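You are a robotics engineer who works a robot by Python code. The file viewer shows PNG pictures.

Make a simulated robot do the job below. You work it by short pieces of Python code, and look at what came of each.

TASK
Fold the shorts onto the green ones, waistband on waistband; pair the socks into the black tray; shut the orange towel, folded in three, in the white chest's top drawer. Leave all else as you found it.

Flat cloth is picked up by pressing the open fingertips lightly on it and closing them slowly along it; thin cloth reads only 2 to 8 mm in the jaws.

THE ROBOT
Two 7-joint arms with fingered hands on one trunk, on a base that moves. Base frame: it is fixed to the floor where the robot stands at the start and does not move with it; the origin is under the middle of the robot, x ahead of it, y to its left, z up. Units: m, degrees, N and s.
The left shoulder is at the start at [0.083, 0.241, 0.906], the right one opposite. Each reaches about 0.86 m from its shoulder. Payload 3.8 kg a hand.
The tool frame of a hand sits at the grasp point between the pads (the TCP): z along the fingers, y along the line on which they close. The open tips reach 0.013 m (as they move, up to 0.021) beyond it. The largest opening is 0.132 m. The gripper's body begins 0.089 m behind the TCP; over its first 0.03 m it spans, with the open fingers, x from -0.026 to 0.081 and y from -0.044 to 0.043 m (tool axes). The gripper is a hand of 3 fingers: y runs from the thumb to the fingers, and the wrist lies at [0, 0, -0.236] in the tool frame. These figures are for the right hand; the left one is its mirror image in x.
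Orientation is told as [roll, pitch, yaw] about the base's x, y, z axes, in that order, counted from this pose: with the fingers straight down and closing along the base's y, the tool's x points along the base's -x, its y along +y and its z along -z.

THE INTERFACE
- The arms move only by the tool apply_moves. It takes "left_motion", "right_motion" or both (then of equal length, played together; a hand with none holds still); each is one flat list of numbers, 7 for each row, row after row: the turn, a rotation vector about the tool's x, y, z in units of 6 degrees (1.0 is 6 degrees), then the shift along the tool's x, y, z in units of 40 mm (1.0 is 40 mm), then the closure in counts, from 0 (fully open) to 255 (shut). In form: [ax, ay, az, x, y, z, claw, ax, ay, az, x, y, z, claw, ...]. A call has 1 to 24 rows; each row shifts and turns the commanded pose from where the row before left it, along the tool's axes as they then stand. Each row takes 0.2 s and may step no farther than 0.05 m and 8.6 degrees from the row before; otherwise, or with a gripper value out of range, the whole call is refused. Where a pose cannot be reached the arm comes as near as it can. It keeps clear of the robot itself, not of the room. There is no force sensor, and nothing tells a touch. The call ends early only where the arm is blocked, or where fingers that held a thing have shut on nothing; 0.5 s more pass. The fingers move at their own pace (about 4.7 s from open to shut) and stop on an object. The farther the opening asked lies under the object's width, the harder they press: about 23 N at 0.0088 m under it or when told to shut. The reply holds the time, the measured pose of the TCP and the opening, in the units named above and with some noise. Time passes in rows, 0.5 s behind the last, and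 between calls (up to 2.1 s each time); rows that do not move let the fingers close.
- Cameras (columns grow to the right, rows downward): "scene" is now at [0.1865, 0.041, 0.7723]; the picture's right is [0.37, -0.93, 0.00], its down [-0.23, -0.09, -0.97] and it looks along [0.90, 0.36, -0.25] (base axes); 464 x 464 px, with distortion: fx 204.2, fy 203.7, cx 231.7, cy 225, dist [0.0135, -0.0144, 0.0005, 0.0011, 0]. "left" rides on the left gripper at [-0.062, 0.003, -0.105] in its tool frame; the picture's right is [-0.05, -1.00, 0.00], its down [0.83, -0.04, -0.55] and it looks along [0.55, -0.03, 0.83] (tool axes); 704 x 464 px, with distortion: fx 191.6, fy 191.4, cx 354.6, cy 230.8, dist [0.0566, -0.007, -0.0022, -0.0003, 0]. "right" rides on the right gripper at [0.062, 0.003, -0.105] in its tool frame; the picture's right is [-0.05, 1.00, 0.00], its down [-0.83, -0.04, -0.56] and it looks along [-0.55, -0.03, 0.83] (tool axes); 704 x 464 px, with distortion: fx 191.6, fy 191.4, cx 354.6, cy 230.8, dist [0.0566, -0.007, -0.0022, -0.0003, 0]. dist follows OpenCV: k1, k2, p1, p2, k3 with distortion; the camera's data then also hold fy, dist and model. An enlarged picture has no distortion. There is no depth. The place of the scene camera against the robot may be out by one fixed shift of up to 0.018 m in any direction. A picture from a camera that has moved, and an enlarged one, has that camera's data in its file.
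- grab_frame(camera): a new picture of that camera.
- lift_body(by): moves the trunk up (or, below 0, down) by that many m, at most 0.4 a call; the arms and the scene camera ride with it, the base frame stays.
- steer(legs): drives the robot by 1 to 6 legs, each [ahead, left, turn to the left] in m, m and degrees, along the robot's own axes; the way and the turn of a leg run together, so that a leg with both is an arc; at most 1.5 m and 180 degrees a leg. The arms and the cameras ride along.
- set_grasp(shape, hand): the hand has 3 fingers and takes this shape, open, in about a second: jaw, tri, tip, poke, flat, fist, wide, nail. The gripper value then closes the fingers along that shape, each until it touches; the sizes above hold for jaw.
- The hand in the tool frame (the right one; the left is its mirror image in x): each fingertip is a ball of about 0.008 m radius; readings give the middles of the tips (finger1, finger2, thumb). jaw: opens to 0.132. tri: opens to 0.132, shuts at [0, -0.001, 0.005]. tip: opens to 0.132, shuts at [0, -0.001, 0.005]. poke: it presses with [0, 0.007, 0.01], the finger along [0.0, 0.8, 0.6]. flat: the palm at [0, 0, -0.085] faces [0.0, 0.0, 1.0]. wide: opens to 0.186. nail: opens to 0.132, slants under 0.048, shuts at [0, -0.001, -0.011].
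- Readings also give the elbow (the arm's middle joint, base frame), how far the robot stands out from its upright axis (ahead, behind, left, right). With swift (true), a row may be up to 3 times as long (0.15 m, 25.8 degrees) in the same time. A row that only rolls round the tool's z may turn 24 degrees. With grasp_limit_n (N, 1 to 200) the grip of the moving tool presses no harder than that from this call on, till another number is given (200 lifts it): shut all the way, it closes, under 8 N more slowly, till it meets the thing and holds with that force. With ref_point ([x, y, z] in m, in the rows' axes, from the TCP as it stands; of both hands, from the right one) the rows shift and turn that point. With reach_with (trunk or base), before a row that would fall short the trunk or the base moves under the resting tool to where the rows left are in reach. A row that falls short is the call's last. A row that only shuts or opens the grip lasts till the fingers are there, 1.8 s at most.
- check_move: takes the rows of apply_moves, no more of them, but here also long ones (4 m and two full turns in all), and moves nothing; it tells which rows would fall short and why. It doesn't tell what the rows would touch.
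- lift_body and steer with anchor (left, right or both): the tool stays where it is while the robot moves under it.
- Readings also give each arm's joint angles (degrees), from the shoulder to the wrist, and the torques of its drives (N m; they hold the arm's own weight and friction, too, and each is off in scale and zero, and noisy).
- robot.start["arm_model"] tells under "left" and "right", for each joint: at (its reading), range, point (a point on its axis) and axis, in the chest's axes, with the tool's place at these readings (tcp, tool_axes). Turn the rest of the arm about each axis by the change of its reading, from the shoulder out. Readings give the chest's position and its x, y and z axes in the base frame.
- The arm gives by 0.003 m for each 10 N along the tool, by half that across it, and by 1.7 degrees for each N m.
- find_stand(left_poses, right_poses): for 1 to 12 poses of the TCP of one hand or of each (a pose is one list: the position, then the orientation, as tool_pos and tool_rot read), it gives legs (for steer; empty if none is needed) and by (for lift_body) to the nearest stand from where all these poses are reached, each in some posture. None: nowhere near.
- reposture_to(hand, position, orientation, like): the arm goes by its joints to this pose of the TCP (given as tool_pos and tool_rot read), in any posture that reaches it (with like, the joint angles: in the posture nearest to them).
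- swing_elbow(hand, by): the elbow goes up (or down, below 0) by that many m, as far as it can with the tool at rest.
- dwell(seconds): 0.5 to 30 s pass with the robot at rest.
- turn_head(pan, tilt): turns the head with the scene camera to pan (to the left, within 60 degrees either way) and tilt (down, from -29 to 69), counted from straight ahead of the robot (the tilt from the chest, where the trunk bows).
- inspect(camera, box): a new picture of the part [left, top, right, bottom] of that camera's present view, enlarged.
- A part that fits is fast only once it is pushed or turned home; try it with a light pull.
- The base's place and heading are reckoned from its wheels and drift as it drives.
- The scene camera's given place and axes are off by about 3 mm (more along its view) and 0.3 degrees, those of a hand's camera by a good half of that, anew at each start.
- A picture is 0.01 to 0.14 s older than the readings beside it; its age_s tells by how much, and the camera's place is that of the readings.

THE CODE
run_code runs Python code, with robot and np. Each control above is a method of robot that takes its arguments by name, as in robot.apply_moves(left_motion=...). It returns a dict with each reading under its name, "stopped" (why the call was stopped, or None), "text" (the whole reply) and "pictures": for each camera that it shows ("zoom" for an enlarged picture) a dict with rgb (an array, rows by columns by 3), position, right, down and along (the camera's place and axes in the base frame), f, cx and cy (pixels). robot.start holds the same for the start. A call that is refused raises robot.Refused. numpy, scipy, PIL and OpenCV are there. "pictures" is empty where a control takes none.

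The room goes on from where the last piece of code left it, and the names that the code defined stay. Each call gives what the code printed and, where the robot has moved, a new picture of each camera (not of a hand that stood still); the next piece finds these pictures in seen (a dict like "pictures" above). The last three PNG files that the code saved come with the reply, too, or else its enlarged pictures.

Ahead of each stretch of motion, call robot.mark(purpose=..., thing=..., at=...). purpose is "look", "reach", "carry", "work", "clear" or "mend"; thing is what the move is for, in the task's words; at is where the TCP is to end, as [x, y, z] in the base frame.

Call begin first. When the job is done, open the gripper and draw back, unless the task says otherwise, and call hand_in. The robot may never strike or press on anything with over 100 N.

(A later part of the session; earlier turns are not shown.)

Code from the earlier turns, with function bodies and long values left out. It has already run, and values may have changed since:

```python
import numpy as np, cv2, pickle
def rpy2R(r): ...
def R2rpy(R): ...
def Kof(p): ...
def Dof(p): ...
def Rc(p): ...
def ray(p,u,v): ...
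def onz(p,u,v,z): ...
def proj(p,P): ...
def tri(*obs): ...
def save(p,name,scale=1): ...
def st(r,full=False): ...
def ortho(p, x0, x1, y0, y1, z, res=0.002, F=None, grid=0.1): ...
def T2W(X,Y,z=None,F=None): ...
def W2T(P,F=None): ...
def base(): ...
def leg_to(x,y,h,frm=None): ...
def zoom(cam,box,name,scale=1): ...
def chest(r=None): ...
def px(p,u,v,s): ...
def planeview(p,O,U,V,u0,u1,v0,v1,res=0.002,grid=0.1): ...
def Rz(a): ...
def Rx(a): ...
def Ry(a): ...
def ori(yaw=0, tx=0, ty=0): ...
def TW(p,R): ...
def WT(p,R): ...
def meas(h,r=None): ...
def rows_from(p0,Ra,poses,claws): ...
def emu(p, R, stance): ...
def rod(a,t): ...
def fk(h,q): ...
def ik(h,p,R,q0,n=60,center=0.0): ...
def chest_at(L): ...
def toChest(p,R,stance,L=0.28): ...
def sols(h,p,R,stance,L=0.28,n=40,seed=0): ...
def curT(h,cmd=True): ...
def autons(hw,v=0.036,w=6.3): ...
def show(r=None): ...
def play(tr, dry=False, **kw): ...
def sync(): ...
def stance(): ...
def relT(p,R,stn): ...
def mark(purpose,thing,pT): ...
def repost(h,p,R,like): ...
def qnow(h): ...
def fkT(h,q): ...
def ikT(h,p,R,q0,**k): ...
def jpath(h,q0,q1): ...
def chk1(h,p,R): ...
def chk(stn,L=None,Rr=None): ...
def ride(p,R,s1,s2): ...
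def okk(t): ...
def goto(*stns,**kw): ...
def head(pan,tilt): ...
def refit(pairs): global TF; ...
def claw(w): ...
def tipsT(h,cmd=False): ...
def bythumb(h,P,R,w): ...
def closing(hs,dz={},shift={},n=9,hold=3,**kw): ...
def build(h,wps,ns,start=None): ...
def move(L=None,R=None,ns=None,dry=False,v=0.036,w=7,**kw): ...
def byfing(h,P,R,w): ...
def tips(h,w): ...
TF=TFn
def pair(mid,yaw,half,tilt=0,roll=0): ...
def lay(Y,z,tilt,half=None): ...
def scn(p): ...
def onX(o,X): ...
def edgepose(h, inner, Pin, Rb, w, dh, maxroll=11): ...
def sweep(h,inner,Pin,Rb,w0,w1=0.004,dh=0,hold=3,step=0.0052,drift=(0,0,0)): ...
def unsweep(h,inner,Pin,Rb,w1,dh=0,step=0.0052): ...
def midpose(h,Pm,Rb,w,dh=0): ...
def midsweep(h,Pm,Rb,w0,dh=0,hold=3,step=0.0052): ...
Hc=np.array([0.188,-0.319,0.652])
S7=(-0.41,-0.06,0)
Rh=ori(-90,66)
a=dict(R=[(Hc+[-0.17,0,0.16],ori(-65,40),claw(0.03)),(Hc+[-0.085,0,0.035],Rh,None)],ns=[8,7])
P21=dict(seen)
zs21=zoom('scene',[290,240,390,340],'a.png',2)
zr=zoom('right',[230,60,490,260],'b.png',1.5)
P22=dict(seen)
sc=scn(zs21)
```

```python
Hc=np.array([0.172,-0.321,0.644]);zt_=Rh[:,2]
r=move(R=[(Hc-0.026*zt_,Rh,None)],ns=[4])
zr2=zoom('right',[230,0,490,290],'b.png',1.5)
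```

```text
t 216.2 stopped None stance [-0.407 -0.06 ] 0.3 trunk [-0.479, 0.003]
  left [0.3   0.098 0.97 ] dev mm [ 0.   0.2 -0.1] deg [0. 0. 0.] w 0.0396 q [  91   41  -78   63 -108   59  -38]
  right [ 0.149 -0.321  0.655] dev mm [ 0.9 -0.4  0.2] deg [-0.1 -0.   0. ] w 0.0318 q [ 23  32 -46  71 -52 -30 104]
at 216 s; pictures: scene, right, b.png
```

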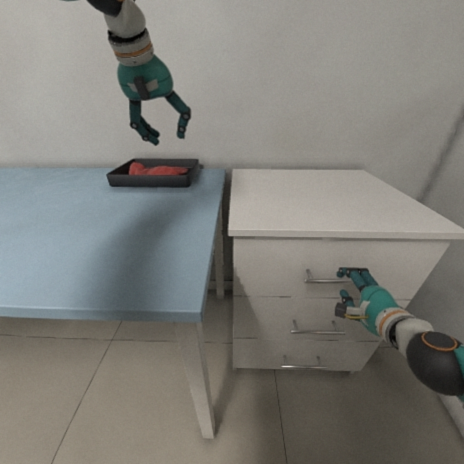

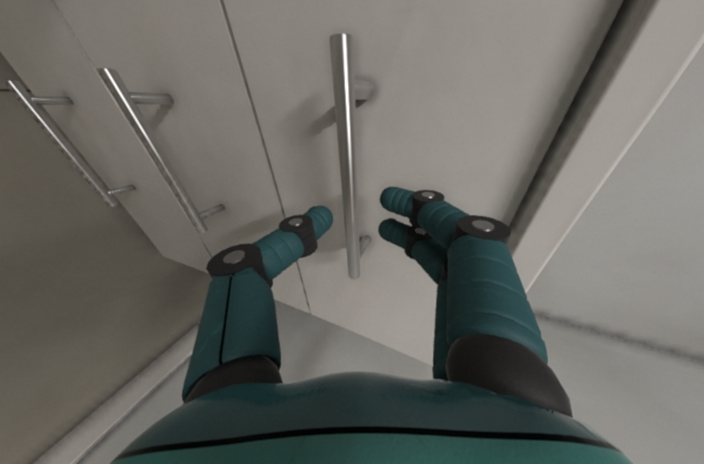

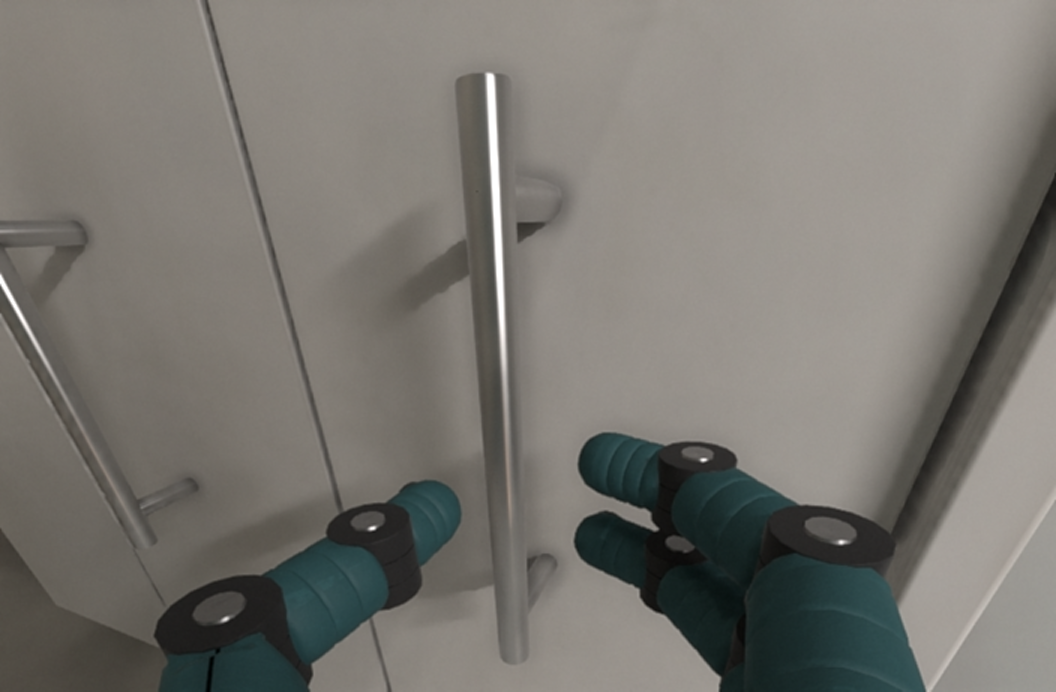

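```python
for nm,a_,b_ in (('L end',(P22['right'],330,60.5),px(zr2,483,78,1.5)),('R end',px(zr,476,636,1.5),px(zr2,514,658,1.5)),('L post',px(zr,503,115,1.5),px(zr2,545,201,1.5)),('R post',px(zr,516,535,1.5),px(zr2,546,565,1.5))):
    X,e=tri(a_,b_);print(nm,W2T(X).round(4),e)
```

```text
L end [ 0.182 -0.234  0.639] [0.0001, 0.0001]
R end [ 0.173 -0.401  0.64 ] [0.0001, 0.0001]
L post [ 0.237 -0.254  0.631] [0.0001, 0.0001]
R post [ 0.21  -0.382  0.64 ] [0.0003, 0.0003]
at 216 s; pictures: none, as the robot has not moved
```

```python
Hc=np.array([0.176,-0.319,0.641]);pg=Hc+0.009*zt_
r=move(R=[(pg,Rh,claw(0.022)),(None,None,255),(None,None,255)],ns=[4,1,3])
print(r['right_fingertips'],r['right_joint torques'])
mark('work',"the white chest's top drawer",pg+[-0.30,0,0])
ud=np.array([-1,0.02,0])
r=move(R=[(pg+0.05*ud,None,None)],ns=[6]);print(r['right_joint torques'])
```

```text
t 218.9 stopped None stance [-0.407 -0.06 ] 0.3 trunk [-0.479, 0.003]
  left [0.301 0.098 0.97 ] dev mm [1.1 0.1 0.2] deg [0. 0. 0.] w 0.0396 q [  92   41  -78   63 -108   59  -38]
  right [ 0.185 -0.319  0.635] dev mm [ 0.8 -0.2 -2.1] deg [-0.1  0.1  0. ] w 0.0 q [ 28  26 -44  56 -62 -24 113]
[[0.0126, 0.0014, 0.002], [-0.0121, 0.0006, 0.0015], [0.0003, -0.0059, 0.0022]] [20.85, 6.02, 4.25, 5.24, -1.25, -0.89, 0.02]
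t 220.5 stopped None stance [-0.407 -0.06 ] 0.3 trunk [-0.479, 0.003]
  left [0.301 0.098 0.969] dev mm [ 1.7  0.  -1. ] deg [-0.   0.1 -0. ] w 0.0396 q [  92   41  -78   63 -108   59  -38]
  right [ 0.142 -0.318  0.636] dev mm [ 7.8 -0.4 -1.3] deg [-0.1 -0.2 -0.1] w 0.0 q [ 22  30 -45  67 -59 -29 109]
[11.34, 5.61, 2.3, 5.59, -1.23, -0.48, 0.05]
at 220 s; pictures: scene, right
```

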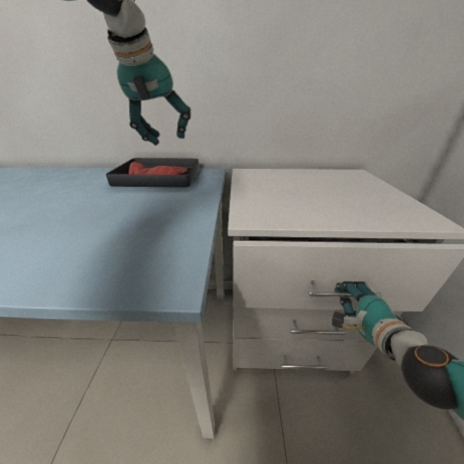

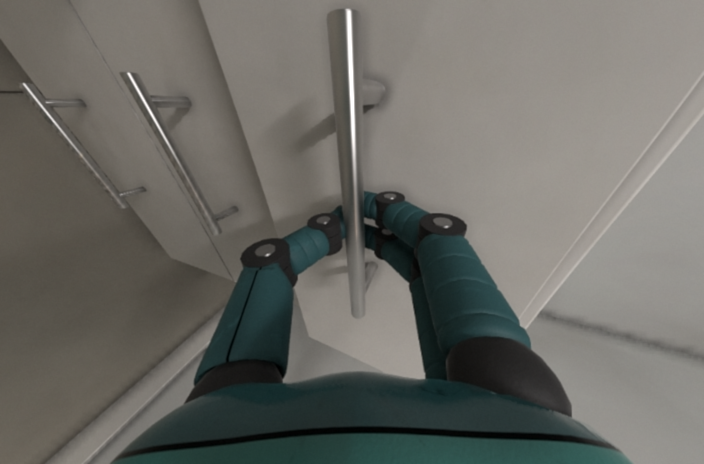

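```python
r=move(R=[(pg+0.235*ud+[0,0,-0.001],None,None)],ns=[14]);print(r['right_joint torques'])
zs=zoom('scene',[220,200,464,444],'a.png',2)
```

```text
t 223.6 stopped None stance [-0.407 -0.06 ] 0.3 trunk [-0.479, 0.003]
  left [0.301 0.098 0.969] dev mm [ 1.4  0.2 -1.5] deg [-0.   0.1 -0. ] w 0.0396 q [  91   41  -78   63 -108   59  -38]
  right [-0.041 -0.316  0.637] dev mm [10.  -1.5  0.3] deg [-0.  -0.5 -0.3] w 0.0 q [ -2  37 -48  93 -71 -41 111]
[-2.48, 6.09, 0.0, 5.11, -1.16, -0.5, 0.02]
at 224 s; pictures: scene, right, a.png
```

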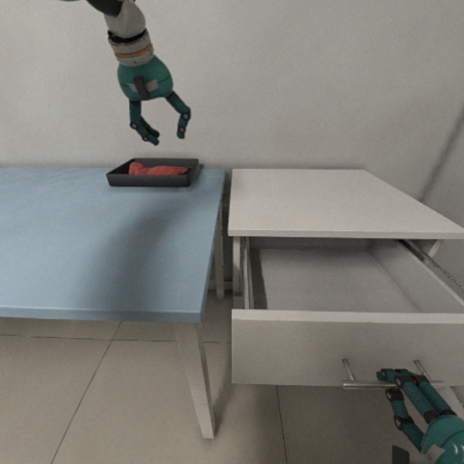

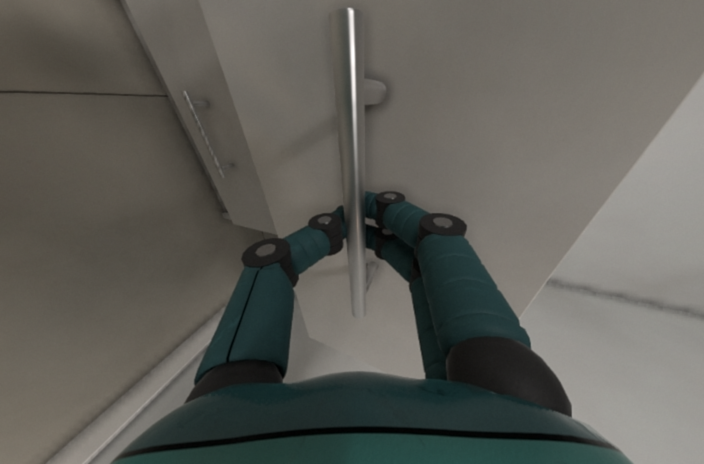

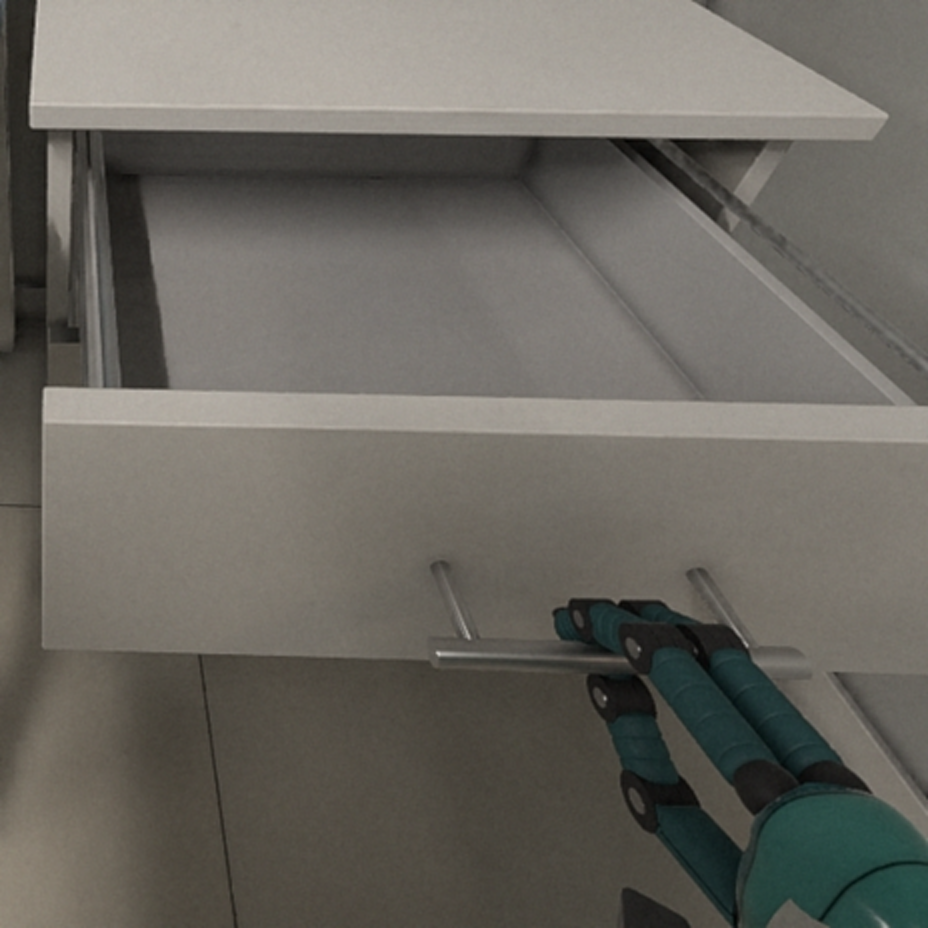

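```python
d=0.235
for i in range(4):
    d+=0.017
    r=move(R=[(pg+d*ud+[0,0,-0.001],None,None)],ns=[2])
    dv=(curT('right',False)[0]-curT('right')[0])[0]
    if dv>0.0135: print('stop felt');break
print(d,dv)
zs=zoom('scene',[220,200,464,444],'a.png',2)
```

```text
t 224.4 stopped None stance [-0.407 -0.06 ] 0.3 trunk [-0.479, 0.003]
  left [0.301 0.098 0.969] dev mm [ 1.6  0.4 -0.8] deg [-0.   0.1 -0. ] w 0.0396 q [  92   42  -78   63 -108   59  -38]
  right [-0.058 -0.316  0.637] dev mm [10.1 -1.5  0.6] deg [-0.  -0.6 -0.3] w 0.0 q [ -4  38 -49  94 -72 -43 113]
t 225.3 stopped None stance [-0.407 -0.06 ] 0.3 trunk [-0.479, 0.003]
  left [0.301 0.098 0.969] dev mm [ 1.4 -0.  -1.2] deg [-0.   0.1 -0. ] w 0.0396 q [  92   41  -78   63 -108   59  -38]
  right [-0.075 -0.315  0.637] dev mm [ 9.5 -1.5  0.5] deg [-0.  -0.5 -0.4] w 0.0 q [ -6  38 -49  96 -74 -44 114]
t 226.1 stopped None stance [-0.407 -0.06 ] 0.3 trunk [-0.479, 0.003]
  left [0.301 0.098 0.969] dev mm [ 1.3 -0.  -1.1] deg [-0.   0.1 -0. ] w 0.0396 q [  92   41  -78   63 -108   59  -38]
  right [-0.092 -0.315  0.637] dev mm [ 9.6 -1.6  0.6] deg [-0.  -0.5 -0.4] w 0.0 q [ -8  39 -50  97 -76 -45 115]
t 226.9 stopped None stance [-0.407 -0.06 ] 0.3 trunk [-0.479, 0.003]
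  left [0.301 0.098 0.969] dev mm [ 1.1  0.2 -0.8] deg [-0.   0.1 -0. ] w 0.0396 q [  92   41  -78   63 -108   59  -38]
  right [-0.109 -0.314  0.637] dev mm [ 9.9 -1.5  0.5] deg [-0.  -0.5 -0.4] w 0.0 q [-10  39 -50  97 -78 -46 116]
0.30300000000000005 0.009855300040581105
at 227 s; pictures: scene, right, a.png
```

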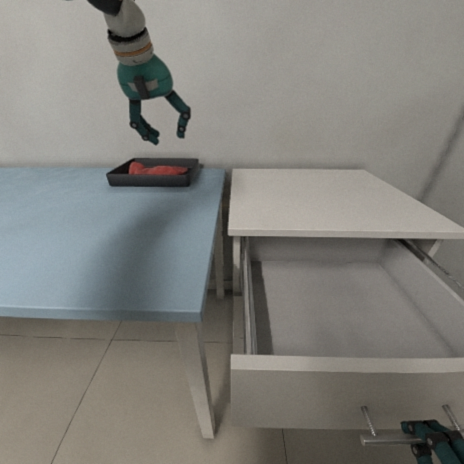

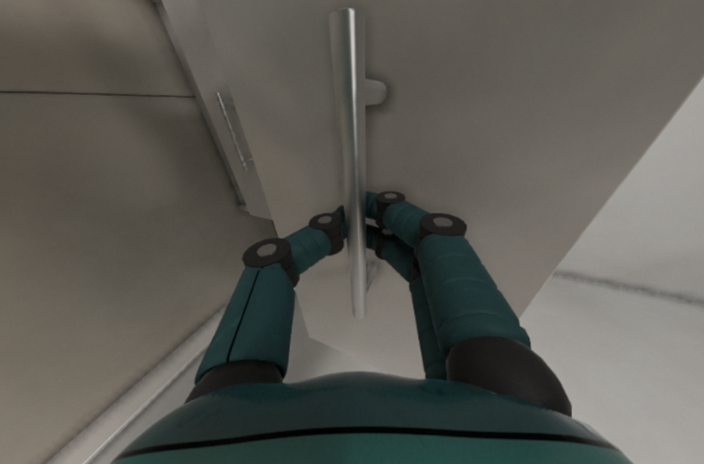

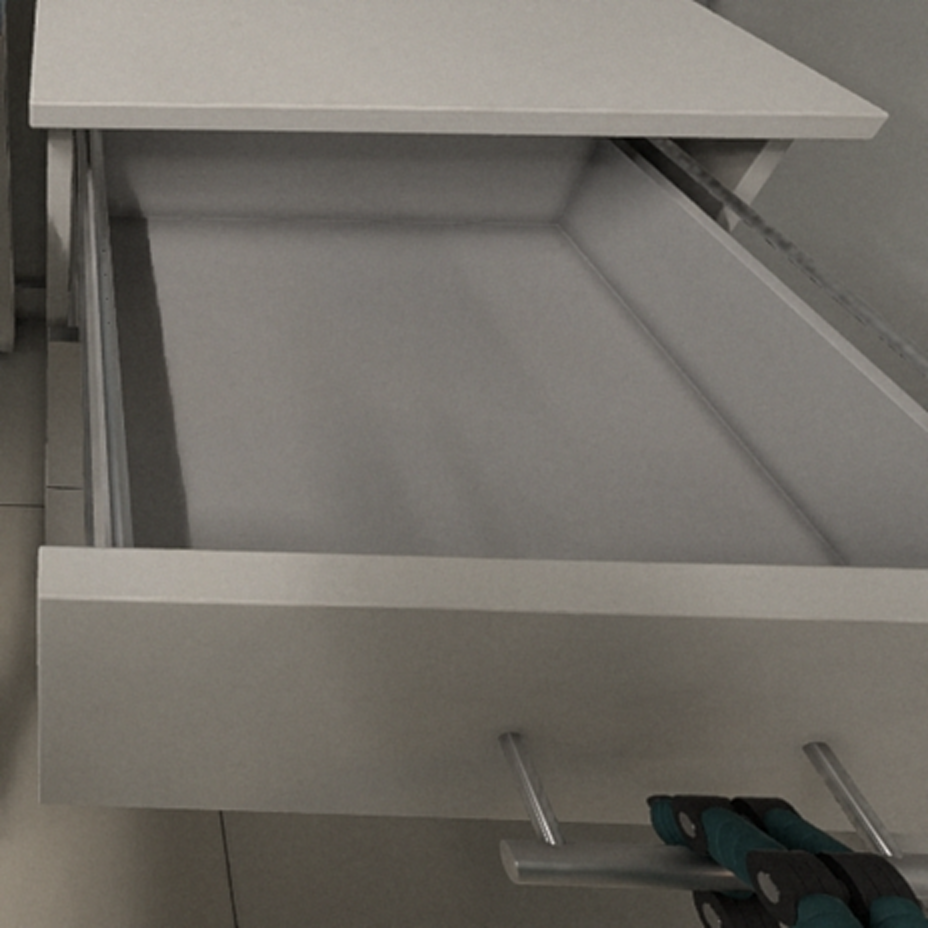

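```python
zsD=scn(zs)
pD=dict(zsD);pD['position']=np.array(zsD['position'])+Rz(TF[2])@(0.068*ud)
X,e=tri(px(pD,523,181,2),px(zsD,560,224,2));print('floor back right',W2T(X),e)
for z in (0.55,0.57): print(z,[W2T(onz(*px(zsD,u,v,2),z)) for u,v in ((560,224),(112,218),(848,565))])
print('front top',[W2T(onz(*px(zsD,u,v,2),0.755)) for u,v in ((40,547),(40,597),(920,570))])
print('table edge',[W2T(onz(P21['left'],u,v,0.779)) for u,v in ((0,420),(135,417),(389,372),(434,0))],[W2T(onz(P21['right'],u,v,0.779)) for u,v in ((646,61),(703,41),(557,356))],[W2T(onz(scn(P21['scene']),u,v,0.779)) for u,v in ((0,305),(201,312),(225,169))])
for S8 in ((-0.21,1.17,5),(-0.21,1.2,10),(-0.2,1.2,12)):
  for tx in (38,45):
    print(S8,tx,chk(S8,[([0.43,1.285,0.94],ori(-90,20)),([0.47,1.285,0.80],ori(-90,25))],[([0.0,1.0,0.95],ori(-45,45)),([0.54,1.09,0.93],ori(0,tx)),([0.595,1.10,0.795],ori(0,tx))])[:260])
```

```text
floor back right [ 0.344 -0.574  0.549] [0.0002, 0.0002]
0.55 [array([ 0.343, -0.573,  0.55 ]), array([ 0.35 , -0.126,  0.55 ]), array([ 0.029, -0.566,  0.55 ])]
0.57 [array([ 0.321, -0.552,  0.57 ]), array([ 0.328, -0.123,  0.57 ]), array([ 0.02 , -0.546,  0.57 ])]
front top [array([-0.061, -0.057,  0.755]), array([-0.077, -0.057,  0.755]), array([-0.067, -0.381,  0.755])]
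table edge [array([-0.002,  0.507,  0.779]), array([-0.003,  0.357,  0.779]), array([ 0.059, -0.006,  0.779]), array([ 0.654, -0.009,  0.779])] [array([-0.019, -0.031,  0.779]), array([-0.015,  0.014,  0.779]), array([ 0.678, -0.018,  0.779])] [array([-0.005,  0.3  ,  0.779]), array([-0.014, -0.012,  0.779]), array([ 0.701, -0.025,  0.779])]
Traceback (most recent call last):
  File "code99", line 9, in <module>
    print(S8,tx,chk(S8,[([0.43,1.285,0.94],ori(-90,20)),([0.47,1.285,0.80],ori(-90,25))],[([0.0,1.0,0.95],ori(-45,45)),([0.54,1.09,0.93],ori(0,tx)),([0.595,1.10,0.795],ori(0,tx))])[:260])
                ~~~^^^^^^^^^^^^^^^^^^^^^^^^^^^^^^^^^^^^^^^^^^^^^^^^^^^^^^^^^^^^^^^^^^^^^^^^^^^^^^^^^^^^^^^^^^^^^^^^^^^^^^^^^^^^^^^^^^^^^^^^^^^^^^^^^^^^^^^^^^^^^^^^^^^^^^^^^^^^^^^^^
  File "code22", line 8, in chk
    t=robot.check_move(**kw)['text'];return ' | '.join(l for l in t.split('\n') if 'fingertips' not in l)
      ~~~~~~~~~~~~~~~~^^^^^^
Refused: give rows for one hand, or as many for the one as for the other
at 227 s; pictures: none, as the robot has not moved
```

```python
p2,R2=curT('right',False);s=stance()
def inv_rel(p,R,stn): return ride(p,R,stance(),stn)
rel=[(p2+[-0.035,0,0.015],Rh),([-0.15,-0.33,0.78],ori(-75,45)),([-0.08,-0.33,0.93],ori(-40,30))]
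for S8 in ((-0.21,1.17,5),(-0.21,1.2,10),(-0.2,1.2,12)):
  for tx in (38,45):
    Rr=[inv_rel(*x,S8) for x in rel]+[([0.54,1.09,0.93],ori(0,tx)),([0.595,1.10,0.795],ori(0,tx))]
    L=[([0.43,1.36,0.96],ori(-20,25)),([0.43,1.36,0.96],ori(-50,20)),([0.43,1.33,0.96],ori(-90,20)),([0.43,1.285,0.94],ori(-90,20)),([0.47,1.285,0.80],ori(-90,25))]
    print(S8,tx,chk(S8,L,Rr)[:330])
```

```text
(-0.21, 1.17, 5) 38 right hand would fall short: row 3, 4, 5 (row 3: joint 4 at its end (1 is at the shoulder); short by 0.163 m and 37.0 degrees; the last pose is in reach with the trunk moved by -0.15 m; with reach_with the robot looks for a place from which the rows are in reach)
(-0.21, 1.17, 5) 45 right hand would fall short: row 3, 4, 5 (row 3: joint 4 at its end (1 is at the shoulder); short by 0.163 m and 37.0 degrees; the last pose is in reach with the trunk moved by -0.1 m; with reach_with the robot looks for a place from which the rows are in reach)
(-0.21, 1.2, 10) 38 left hand would fall short: row 5 (row 5: the arm is stretched; short by 0.04 m and 1.0 degrees; the last pose is in reach with the trunk moved by -0.1 m; with reach_with the robot looks for a place from which the rows are in reach) | right hand would fall short: row 3, 4, 5 (row 3: joint 4 at its end (1 is at the shoulder); sho
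(-0.21, 1.2, 10) 45 left hand would fall short: row 5 (row 5: the arm is stretched; short by 0.04 m and 1.0 degrees; the last pose is in reach with the trunk moved by -0.1 m; with reach_with the robot looks for a place from which the rows are in reach) | right hand would fall short: row 3, 4, 5 (row 3: joint 4 at its end (1 is at the shoulder); sho
(-0.2, 1.2, 12) 38 left hand would fall short: row 5 (row 5: the arm is stretched; short by 0.036 m and 1.0 degrees; the last pose is in reach with the trunk moved by -0.1 m; with reach_with the robot looks for a place from which the rows are in reach) | right hand would fall short: row 3, 4, 5 (row 3: joint 4 at its end (1 is at the shoulder); sh
(-0.2, 1.2, 12) 45 left hand would fall short: row 5 (row 5: the arm is stretched; short by 0.036 m and 1.0 degrees; the last pose is in reach with the trunk moved by -0.1 m; with reach_with the robot looks for a place from which the rows are in reach) | right hand would fall short: row 3, 4 (row 3: joint 4 at its end (1 is at the shoulder); short
at 227 s; pictures: scene
```

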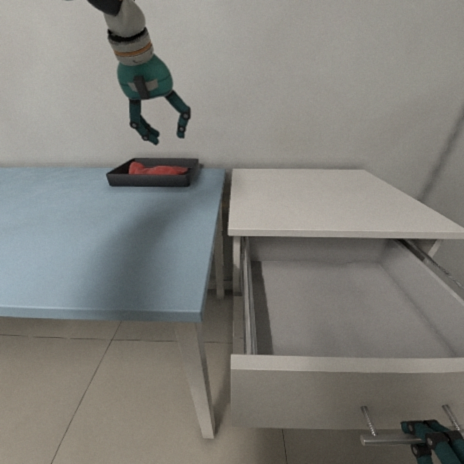

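```python
S8=(-0.215,1.17,4)
hl=([0.42,1.29,1.04],ori(-90,22));hr=([0.53,1.09,1.03],ori(0,36))
pl,Rl=relT(*hl,S8);pr,Rr=relT(*hr,S8);print(pl,pr)
p2,R2=curT('right');p2=p2+[0.010,-0.001,0]
aR=[(p2,None,claw(0.032)),(p2+[-0.038,0,0.017],None,None),([-0.155,-0.325,0.76],ori(-85,55),None),([-0.10,-0.32,0.85],ori(-70,45),None),([0.08,-0.27,0.94],ori(-40,35),claw(0.045)),(pr,Rr,None)]
aL=[(None,None,None),(None,None,None),(None,None,None),([0.28,0.09,1.0],ori(-25,28),None),([0.26,0.06,1.03],ori(-60,24),claw(0.045)),(pl,Rl,None)]
a=dict(L=aL,R=aR,ns=[7,3,4,4,6,8])
move(**a,dry=True)
```

```text
[0.234 0.019 1.04 ] [ 0.331 -0.187  1.03 ]
rows [7, 3, 4, 4, 6, 8]
right hand would fall short: row 12, 13, 14, 15, 16, 17, 18, 19, 20, 21, 22, 23, 24 (row 12: joint 4 at its end (1 is at the shoulder); short by 0.008 m and 1.0 degrees; another posture of the arm reaches the last pose; with reach_with the robot looks for a place from which the rows are in reach)
at 227 s; pictures: scene
```

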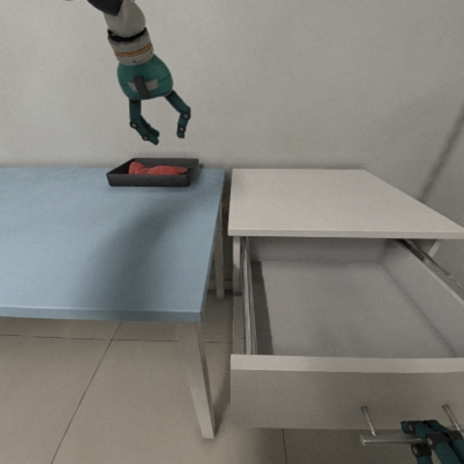

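```python
aR=[(p2,None,claw(0.032)),(p2+[-0.038,0,0.017],None,None),([-0.15,-0.37,0.75],ori(-88,62,10),None),([-0.08,-0.40,0.84],ori(-80,55,15),None),([0.10,-0.33,0.93],ori(-50,40,8),claw(0.045)),(pr,Rr,None)]
a=dict(L=aL,R=aR,ns=[7,3,4,4,6,8])
move(**a,dry=True)
def simq(h,ps):
    q=qnow(h);out=[]
    for p,R in ps:
        q,e=ikT(h,p,R,q,center=0.03,n=25);out.append((q.round(0),round(e,4)))
    return out
for o in simq('right',build('right',aR,a['ns'])[0])[8::3]: print(o)
```

```text
rows [7, 3, 4, 4, 6, 8]
every row is in reach
(array([-14.,  41., -51., 101., -80., -47., 116.]), np.float64(0.0))
(array([-18.,  52., -48., 114., -74., -44., 115.]), np.float64(0.0))
(array([-23.,  73., -40., 129., -64., -40., 119.]), np.float64(0.0))
(array([-16.,  91., -33., 135., -41., -34., 116.]), np.float64(0.0))
(array([ 23.,  95., -48., 136.,  11., -36.,  69.]), np.float64(0.0))
(array([ 55.,  81., -58., 124.,  46., -54.,  31.]), np.float64(0.0))
(array([ 75.,  63., -63., 102.,  56., -64.,   4.]), np.float64(0.0))
(array([ 90.,  44., -69.,  72.,  62., -67., -24.]), np.float64(0.0))
at 227 s; pictures: scene
```

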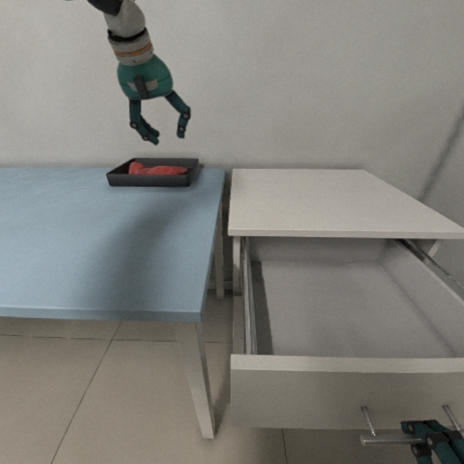

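```python
mark('clear',"the white chest's top drawer",pr)
r=move(**a)
P23=dict(robot.grab_frame(camera='scene')['pictures'])
mark('reach','the orange towel',[0.595,1.10,0.795])
r=goto((-0.228,1.17,4));sync()
```

```text
t 234.4 stopped None stance [-0.407 -0.06 ] 0.3 trunk [-0.479, 0.003]
  left [0.234 0.021 1.04 ] dev mm [-0.   1.   0.3] deg [ 0.   0.1 -0.3] w 0.0444 q [ 103   38  -80   66  -95   75 -132]
  right [ 0.332 -0.187  1.03 ] dev mm [0.3 0.5 0.3] deg [-0.2  0.2 -0.1] w 0.0447 q [ 95  32 -70  51  65 -67 -44]
t 245.4 stopped None stance [-0.232  1.189] 3.4 trunk [-0.478, 0.004]
  left [0.406 1.304 1.04 ] dev mm [1.4 1.6 0.5] deg [0.  0.1 0.1] w 0.0444 q [ 103   38  -80   66  -95   75 -132]
  right [0.514 1.103 1.03 ] dev mm [2.3 1.8 0.3] deg [-0.1  0.1  0.1] w 0.0447 q [ 95  33 -70  51  64 -67 -43]
at 245 s; pictures: scene, right, left
```

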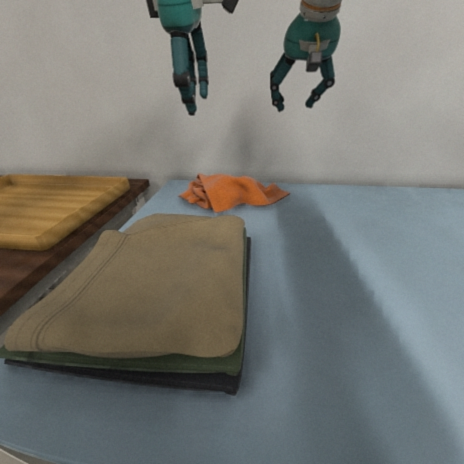

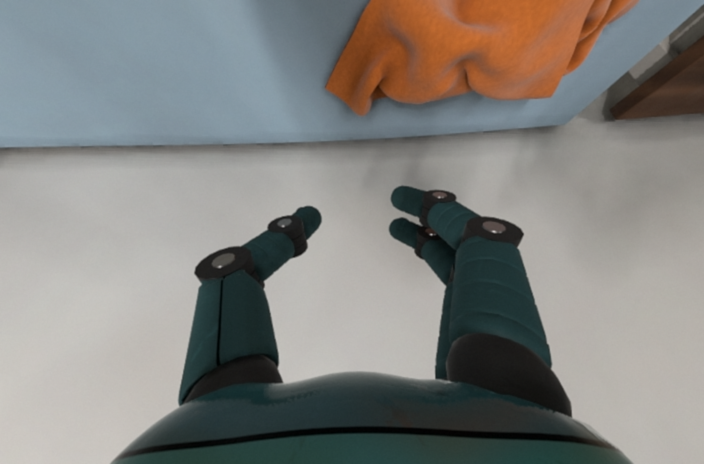

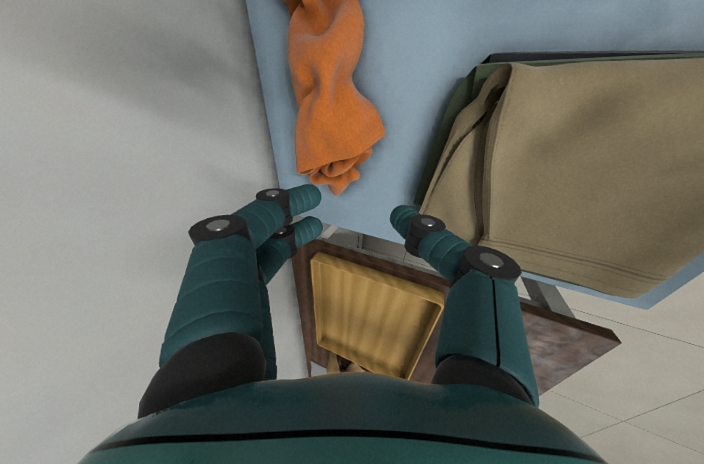

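```python
P24=dict(seen)
zl=zoom('left',[260,20,440,200],'a.png',1.5)
zr=zoom('right',[300,0,500,130],'b.png',1.5)
zs=zoom('scene',[170,135,300,265],'c.png',2)
print('far edge',[W2T(onz(P24['right'],u,v,0.779)) for u,v in ((100,146),(300,141),(560,125))],[W2T(onz(P24['left'],u,v,0.779)) for u,v in ((246,0),(283,195))])
print('near-left corner',W2T(onz(P24['left'],648,310,0.779)),W2T(onz(P24['left'],703,273,0.779)))
print('C1',W2T(onz(P24['right'],325,88,0.782)),'C2',W2T(onz(P24['left'],385,137,0.782)))
```

```text
far edge [array([0.694, 0.616, 0.779]), array([0.697, 0.995, 0.779]), array([0.707, 1.48 , 0.779])] [array([0.699, 1.131, 0.779]), array([0.699, 1.446, 0.779])]
near-left corner [0.011 1.503 0.779] [0.01  1.423 0.779]
C1 [0.602 1.063 0.782] C2 [0.455 1.291 0.782]
at 245 s; pictures: a.png, b.png, c.png
```

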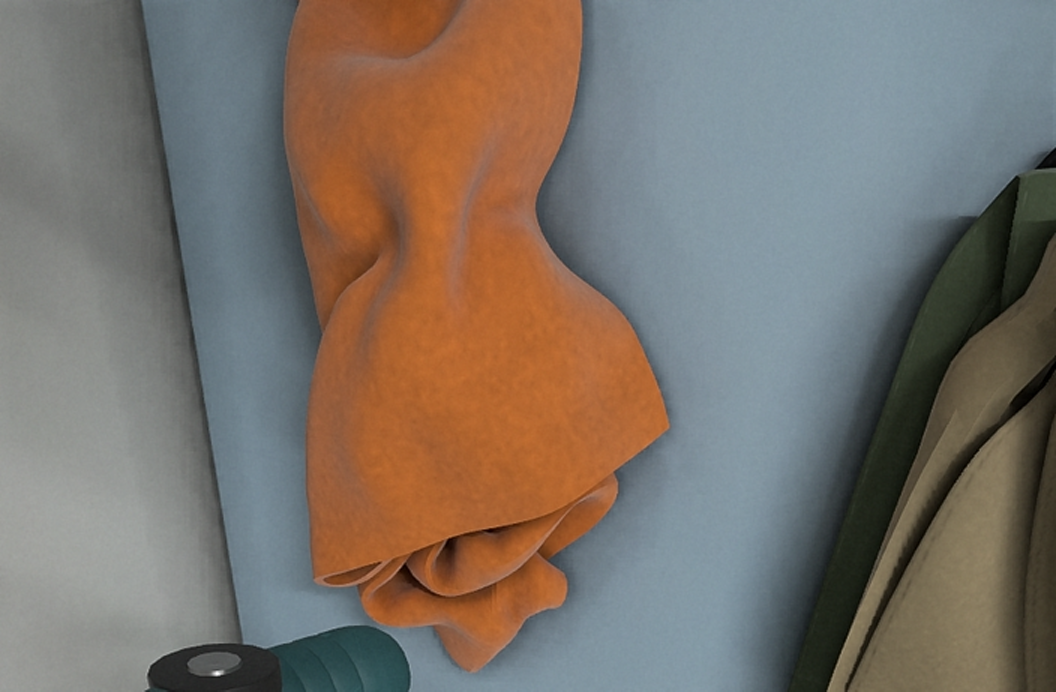

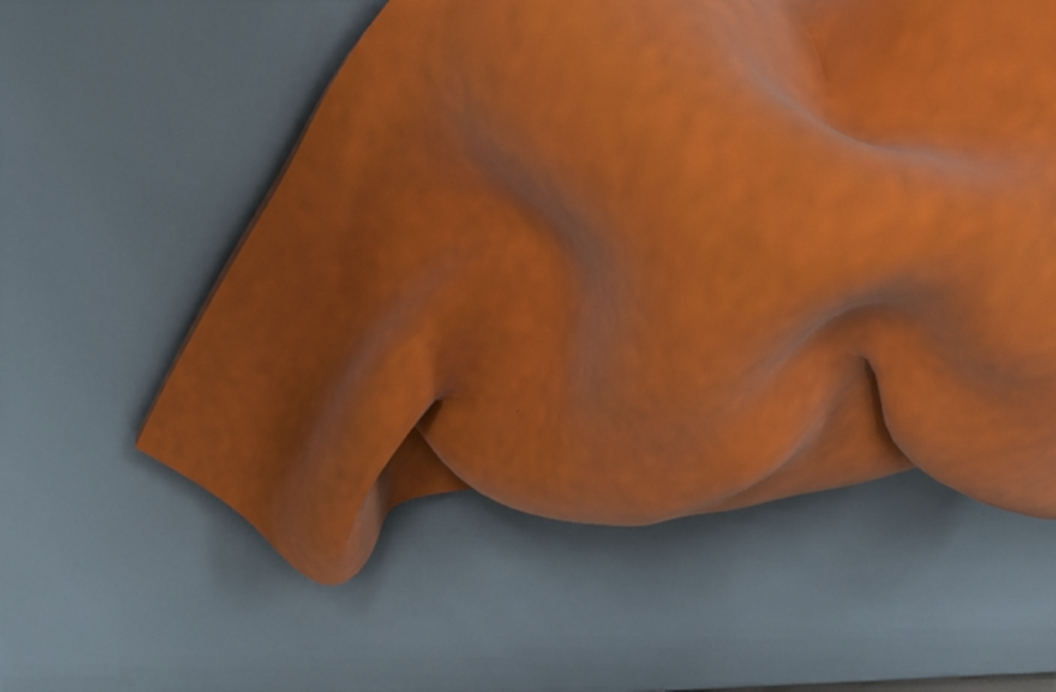

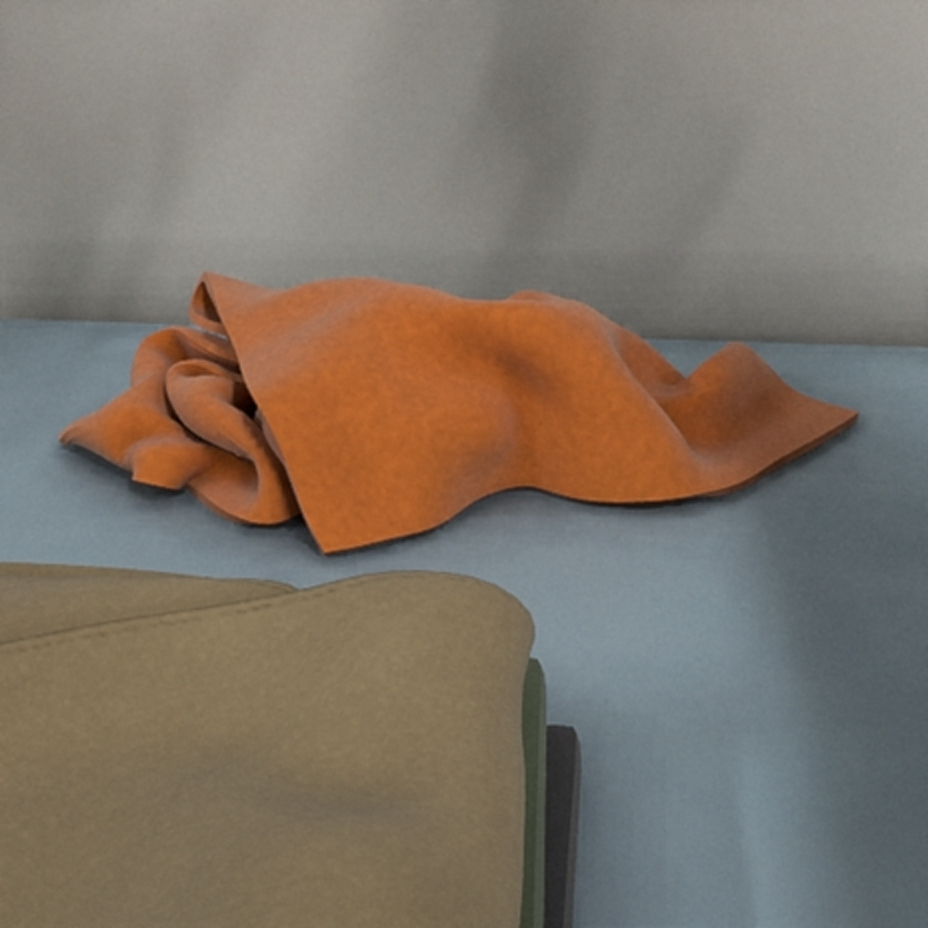

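```python
save(np.hstack([ortho(P24['left'],0.38,0.72,1.0,1.48,0.783,0.0007,F=TF,grid=0.05),ortho(P24['right'],0.38,0.72,1.0,1.48,0.783,0.0007,F=TF,grid=0.05)]),'c.png')
sc=scn(zs)
print('C2',[W2T(x) if i==0 else x for i,x in enumerate(tri(px(zl,669,427,1.5),px(sc,325,552,2)))])
print('C1',[W2T(x) if i==0 else x for i,x in enumerate(tri(px(zr,139,446,1.5),px(sc,858,415,2)))])
print('top fold',[W2T(x) if i==0 else x for i,x in enumerate(tri(px(zl,316,580,1.5),px(sc,207,273,2)))])
# long edge from C2: match scene polyline to left-camera polyline
def curve(pa,A,pb,B):
    Bd=np.concatenate([np.linspace(B[i],B[i+1],30) for i in range(len(B)-1)])
    for a_ in A:
        res=[tri(pa(*a_),pb(*b_)) for b_ in Bd];k=int(np.argmin([x[1][0] for x in res]));print(a_,W2T(res[k][0]),res[k][1])
curve(lambda u,v:px(zl,u,v,1.5),[(640,452),(615,472),(575,500),(530,518),(450,537)],lambda u,v:px(sc,u,v,2),np.array([(325,552),(302,510),(283,462),(258,405),(228,335),(207,273)],float))
print('coil',W2T(onz(*px(zl,618,490,1.5),0.795)),W2T(onz(*px(sc,280,523,2),0.78)))
```

```text
C2 [array([0.454, 1.28 , 0.786]), [0.0059, 0.0059]]
C1 [array([0.597, 1.058, 0.788]), [0.0068, 0.0068]]
top fold [array([0.591, 1.348, 0.85 ]), [0.0063, 0.0063]]
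(640, 452) [0.453 1.29  0.829] [0.0, 0.0]
(615, 472) [0.459 1.296 0.841] [0.0001, 0.0001]
(575, 500) [0.469 1.304 0.855] [0.0, 0.0]
(530, 518) [0.484 1.311 0.861] [0.0, 0.0]
(450, 537) [0.515 1.322 0.864] [0.0, 0.0]
coil [0.471 1.311 0.795] [0.489 1.297 0.78 ]
at 245 s; pictures: c.png
```

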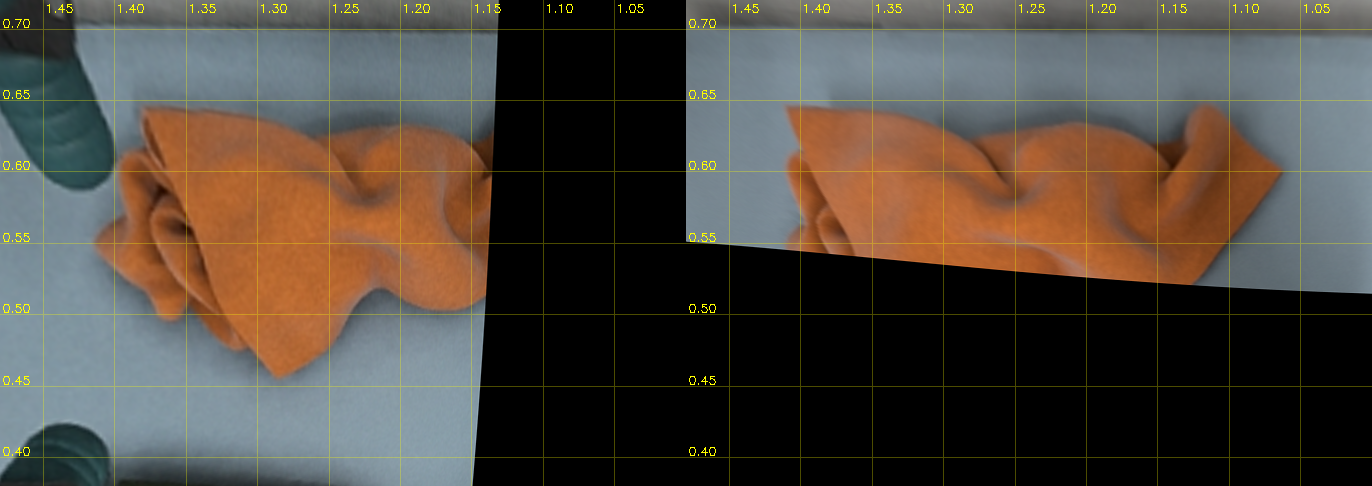

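```python
SOFF=np.array([-0.007,0.011,-0.004]);sc=scn(zs)
for nm,a_,b_ in (('C2',px(zl,669,427,1.5),px(sc,325,552,2)),('C1',px(zr,139,446,1.5),px(sc,858,415,2)),('top',px(zl,316,580,1.5),px(sc,207,273,2)),('c3',px(zl,472,671,1.5),px(sc,62,437,2))):
    X,e=tri(a_,b_);print(nm,W2T(X),e)
curve(lambda u,v:px(zl,u,v,1.5),[(640,452),(615,472),(575,500),(530,518),(450,537)],lambda u,v:px(sc,u,v,2),np.array([(325,552),(302,510),(283,462),(258,405),(228,335),(207,273)],float))
print('coil bottom',[W2T(onz(*px(sc,u,v,2),0.781)) for u,v in ((300,517),(270,524),(230,515))])
print('short edge',[W2T(onz(*px(zl,u,v,1.5),0.785)) for u,v in ((650,365),(625,315),(560,262),(535,205))])
```

```text
C2 [0.454 1.286 0.786] [0.0004, 0.0004]
C1 [0.599 1.063 0.786] [0.0016, 0.0016]
top [0.593 1.354 0.848] [0.001, 0.001]
c3 [0.544 1.411 0.79 ] [0.0002, 0.0002]
(640, 452) [0.461 1.295 0.8  ] [0.0, 0.0]
(615, 472) [0.467 1.301 0.814] [0.0001, 0.0001]
(575, 500) [0.478 1.31  0.83 ] [0.0, 0.0]
(530, 518) [0.494 1.318 0.836] [0.0001, 0.0001]
(450, 537) [0.53  1.33  0.836] [0.0001, 0.0001]
coil bottom [array([0.492, 1.301, 0.781]), array([0.485, 1.312, 0.781]), array([0.492, 1.329, 0.781])]
short edge [array([0.465, 1.265, 0.785]), array([0.477, 1.248, 0.785]), array([0.506, 1.232, 0.785]), array([0.518, 1.214, 0.785])]
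at 245 s; pictures: none, as the robot has not moved
```

```python
S9=(-0.192,1.165,12)
W0=0.045
gR=dict(h='right',inner='fingers',Pin=np.array([0.592,1.108,0.790-0.004]),Rb=ori(3,42))
pR,RR=edgepose(**gR,w=W0,dh=0.0035,maxroll=16);print(pR+tips('right',W0)@RR.T)
ps=[edgepose(**gR,w=w,dh=0.002,maxroll=16) for w in (0.045,0.025,0.005)]
print(chk(S9,None,[(pR+[-0.02,0,0.06],RR)]+ps))
r=goto(S9);sync()
```

```text
[[0.583 1.107 0.786]
 [0.601 1.109 0.802]
 [0.605 1.049 0.784]]
every row is in reach
t 246.8 stopped None stance [-0.189  1.165] 12.0 trunk [-0.478, 0.004]
  left [0.421 1.375 1.039] dev mm [-3.1  1.1 -1.3] deg [-0.   0.   0.1] w 0.0444 q [ 103   38  -80   66  -95   75 -132]
  right [0.559 1.193 1.029] dev mm [-2.6  1.  -1.2] deg [-0.   0.1  0.1] w 0.0447 q [ 95  33 -70  51  64 -67 -43]
at 247 s; pictures: scene, right, left
```

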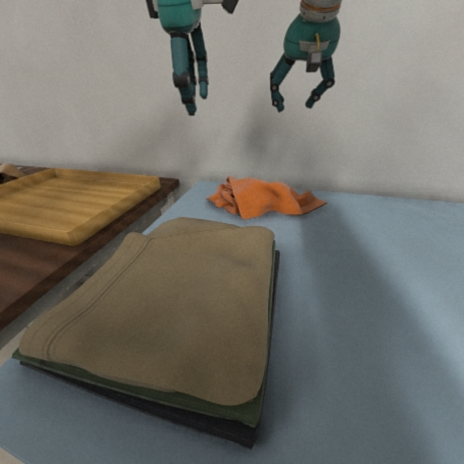

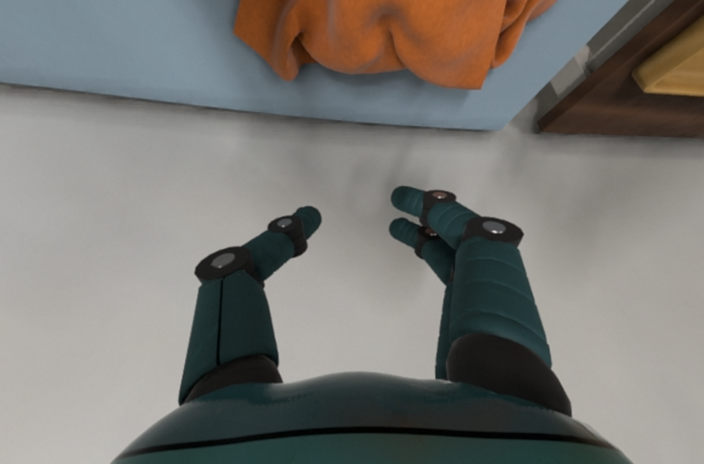

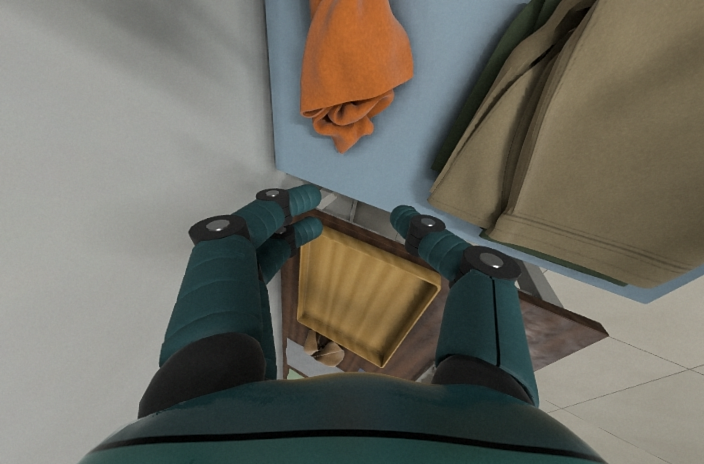

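```python
import inspect as _i
ps=robot.grab_frame(camera='scene')['pictures']['scene']
pr=robot.grab_frame(camera='right')['pictures']['right']
pl=robot.grab_frame(camera='left')['pictures']['left']
from PIL import Image
Image.fromarray(ps['rgb']).resize((928,928),Image.LANCZOS).save('a_scene.png')
Image.fromarray(pr['rgb']).resize((1408,928),Image.LANCZOS).save('a_right.png')
Image.fromarray(pl['rgb']).resize((1408,928),Image.LANCZOS).save('a_left.png')
```

```text
at 247 s; pictures: a_scene.png, a_right.png, a_left.png
```

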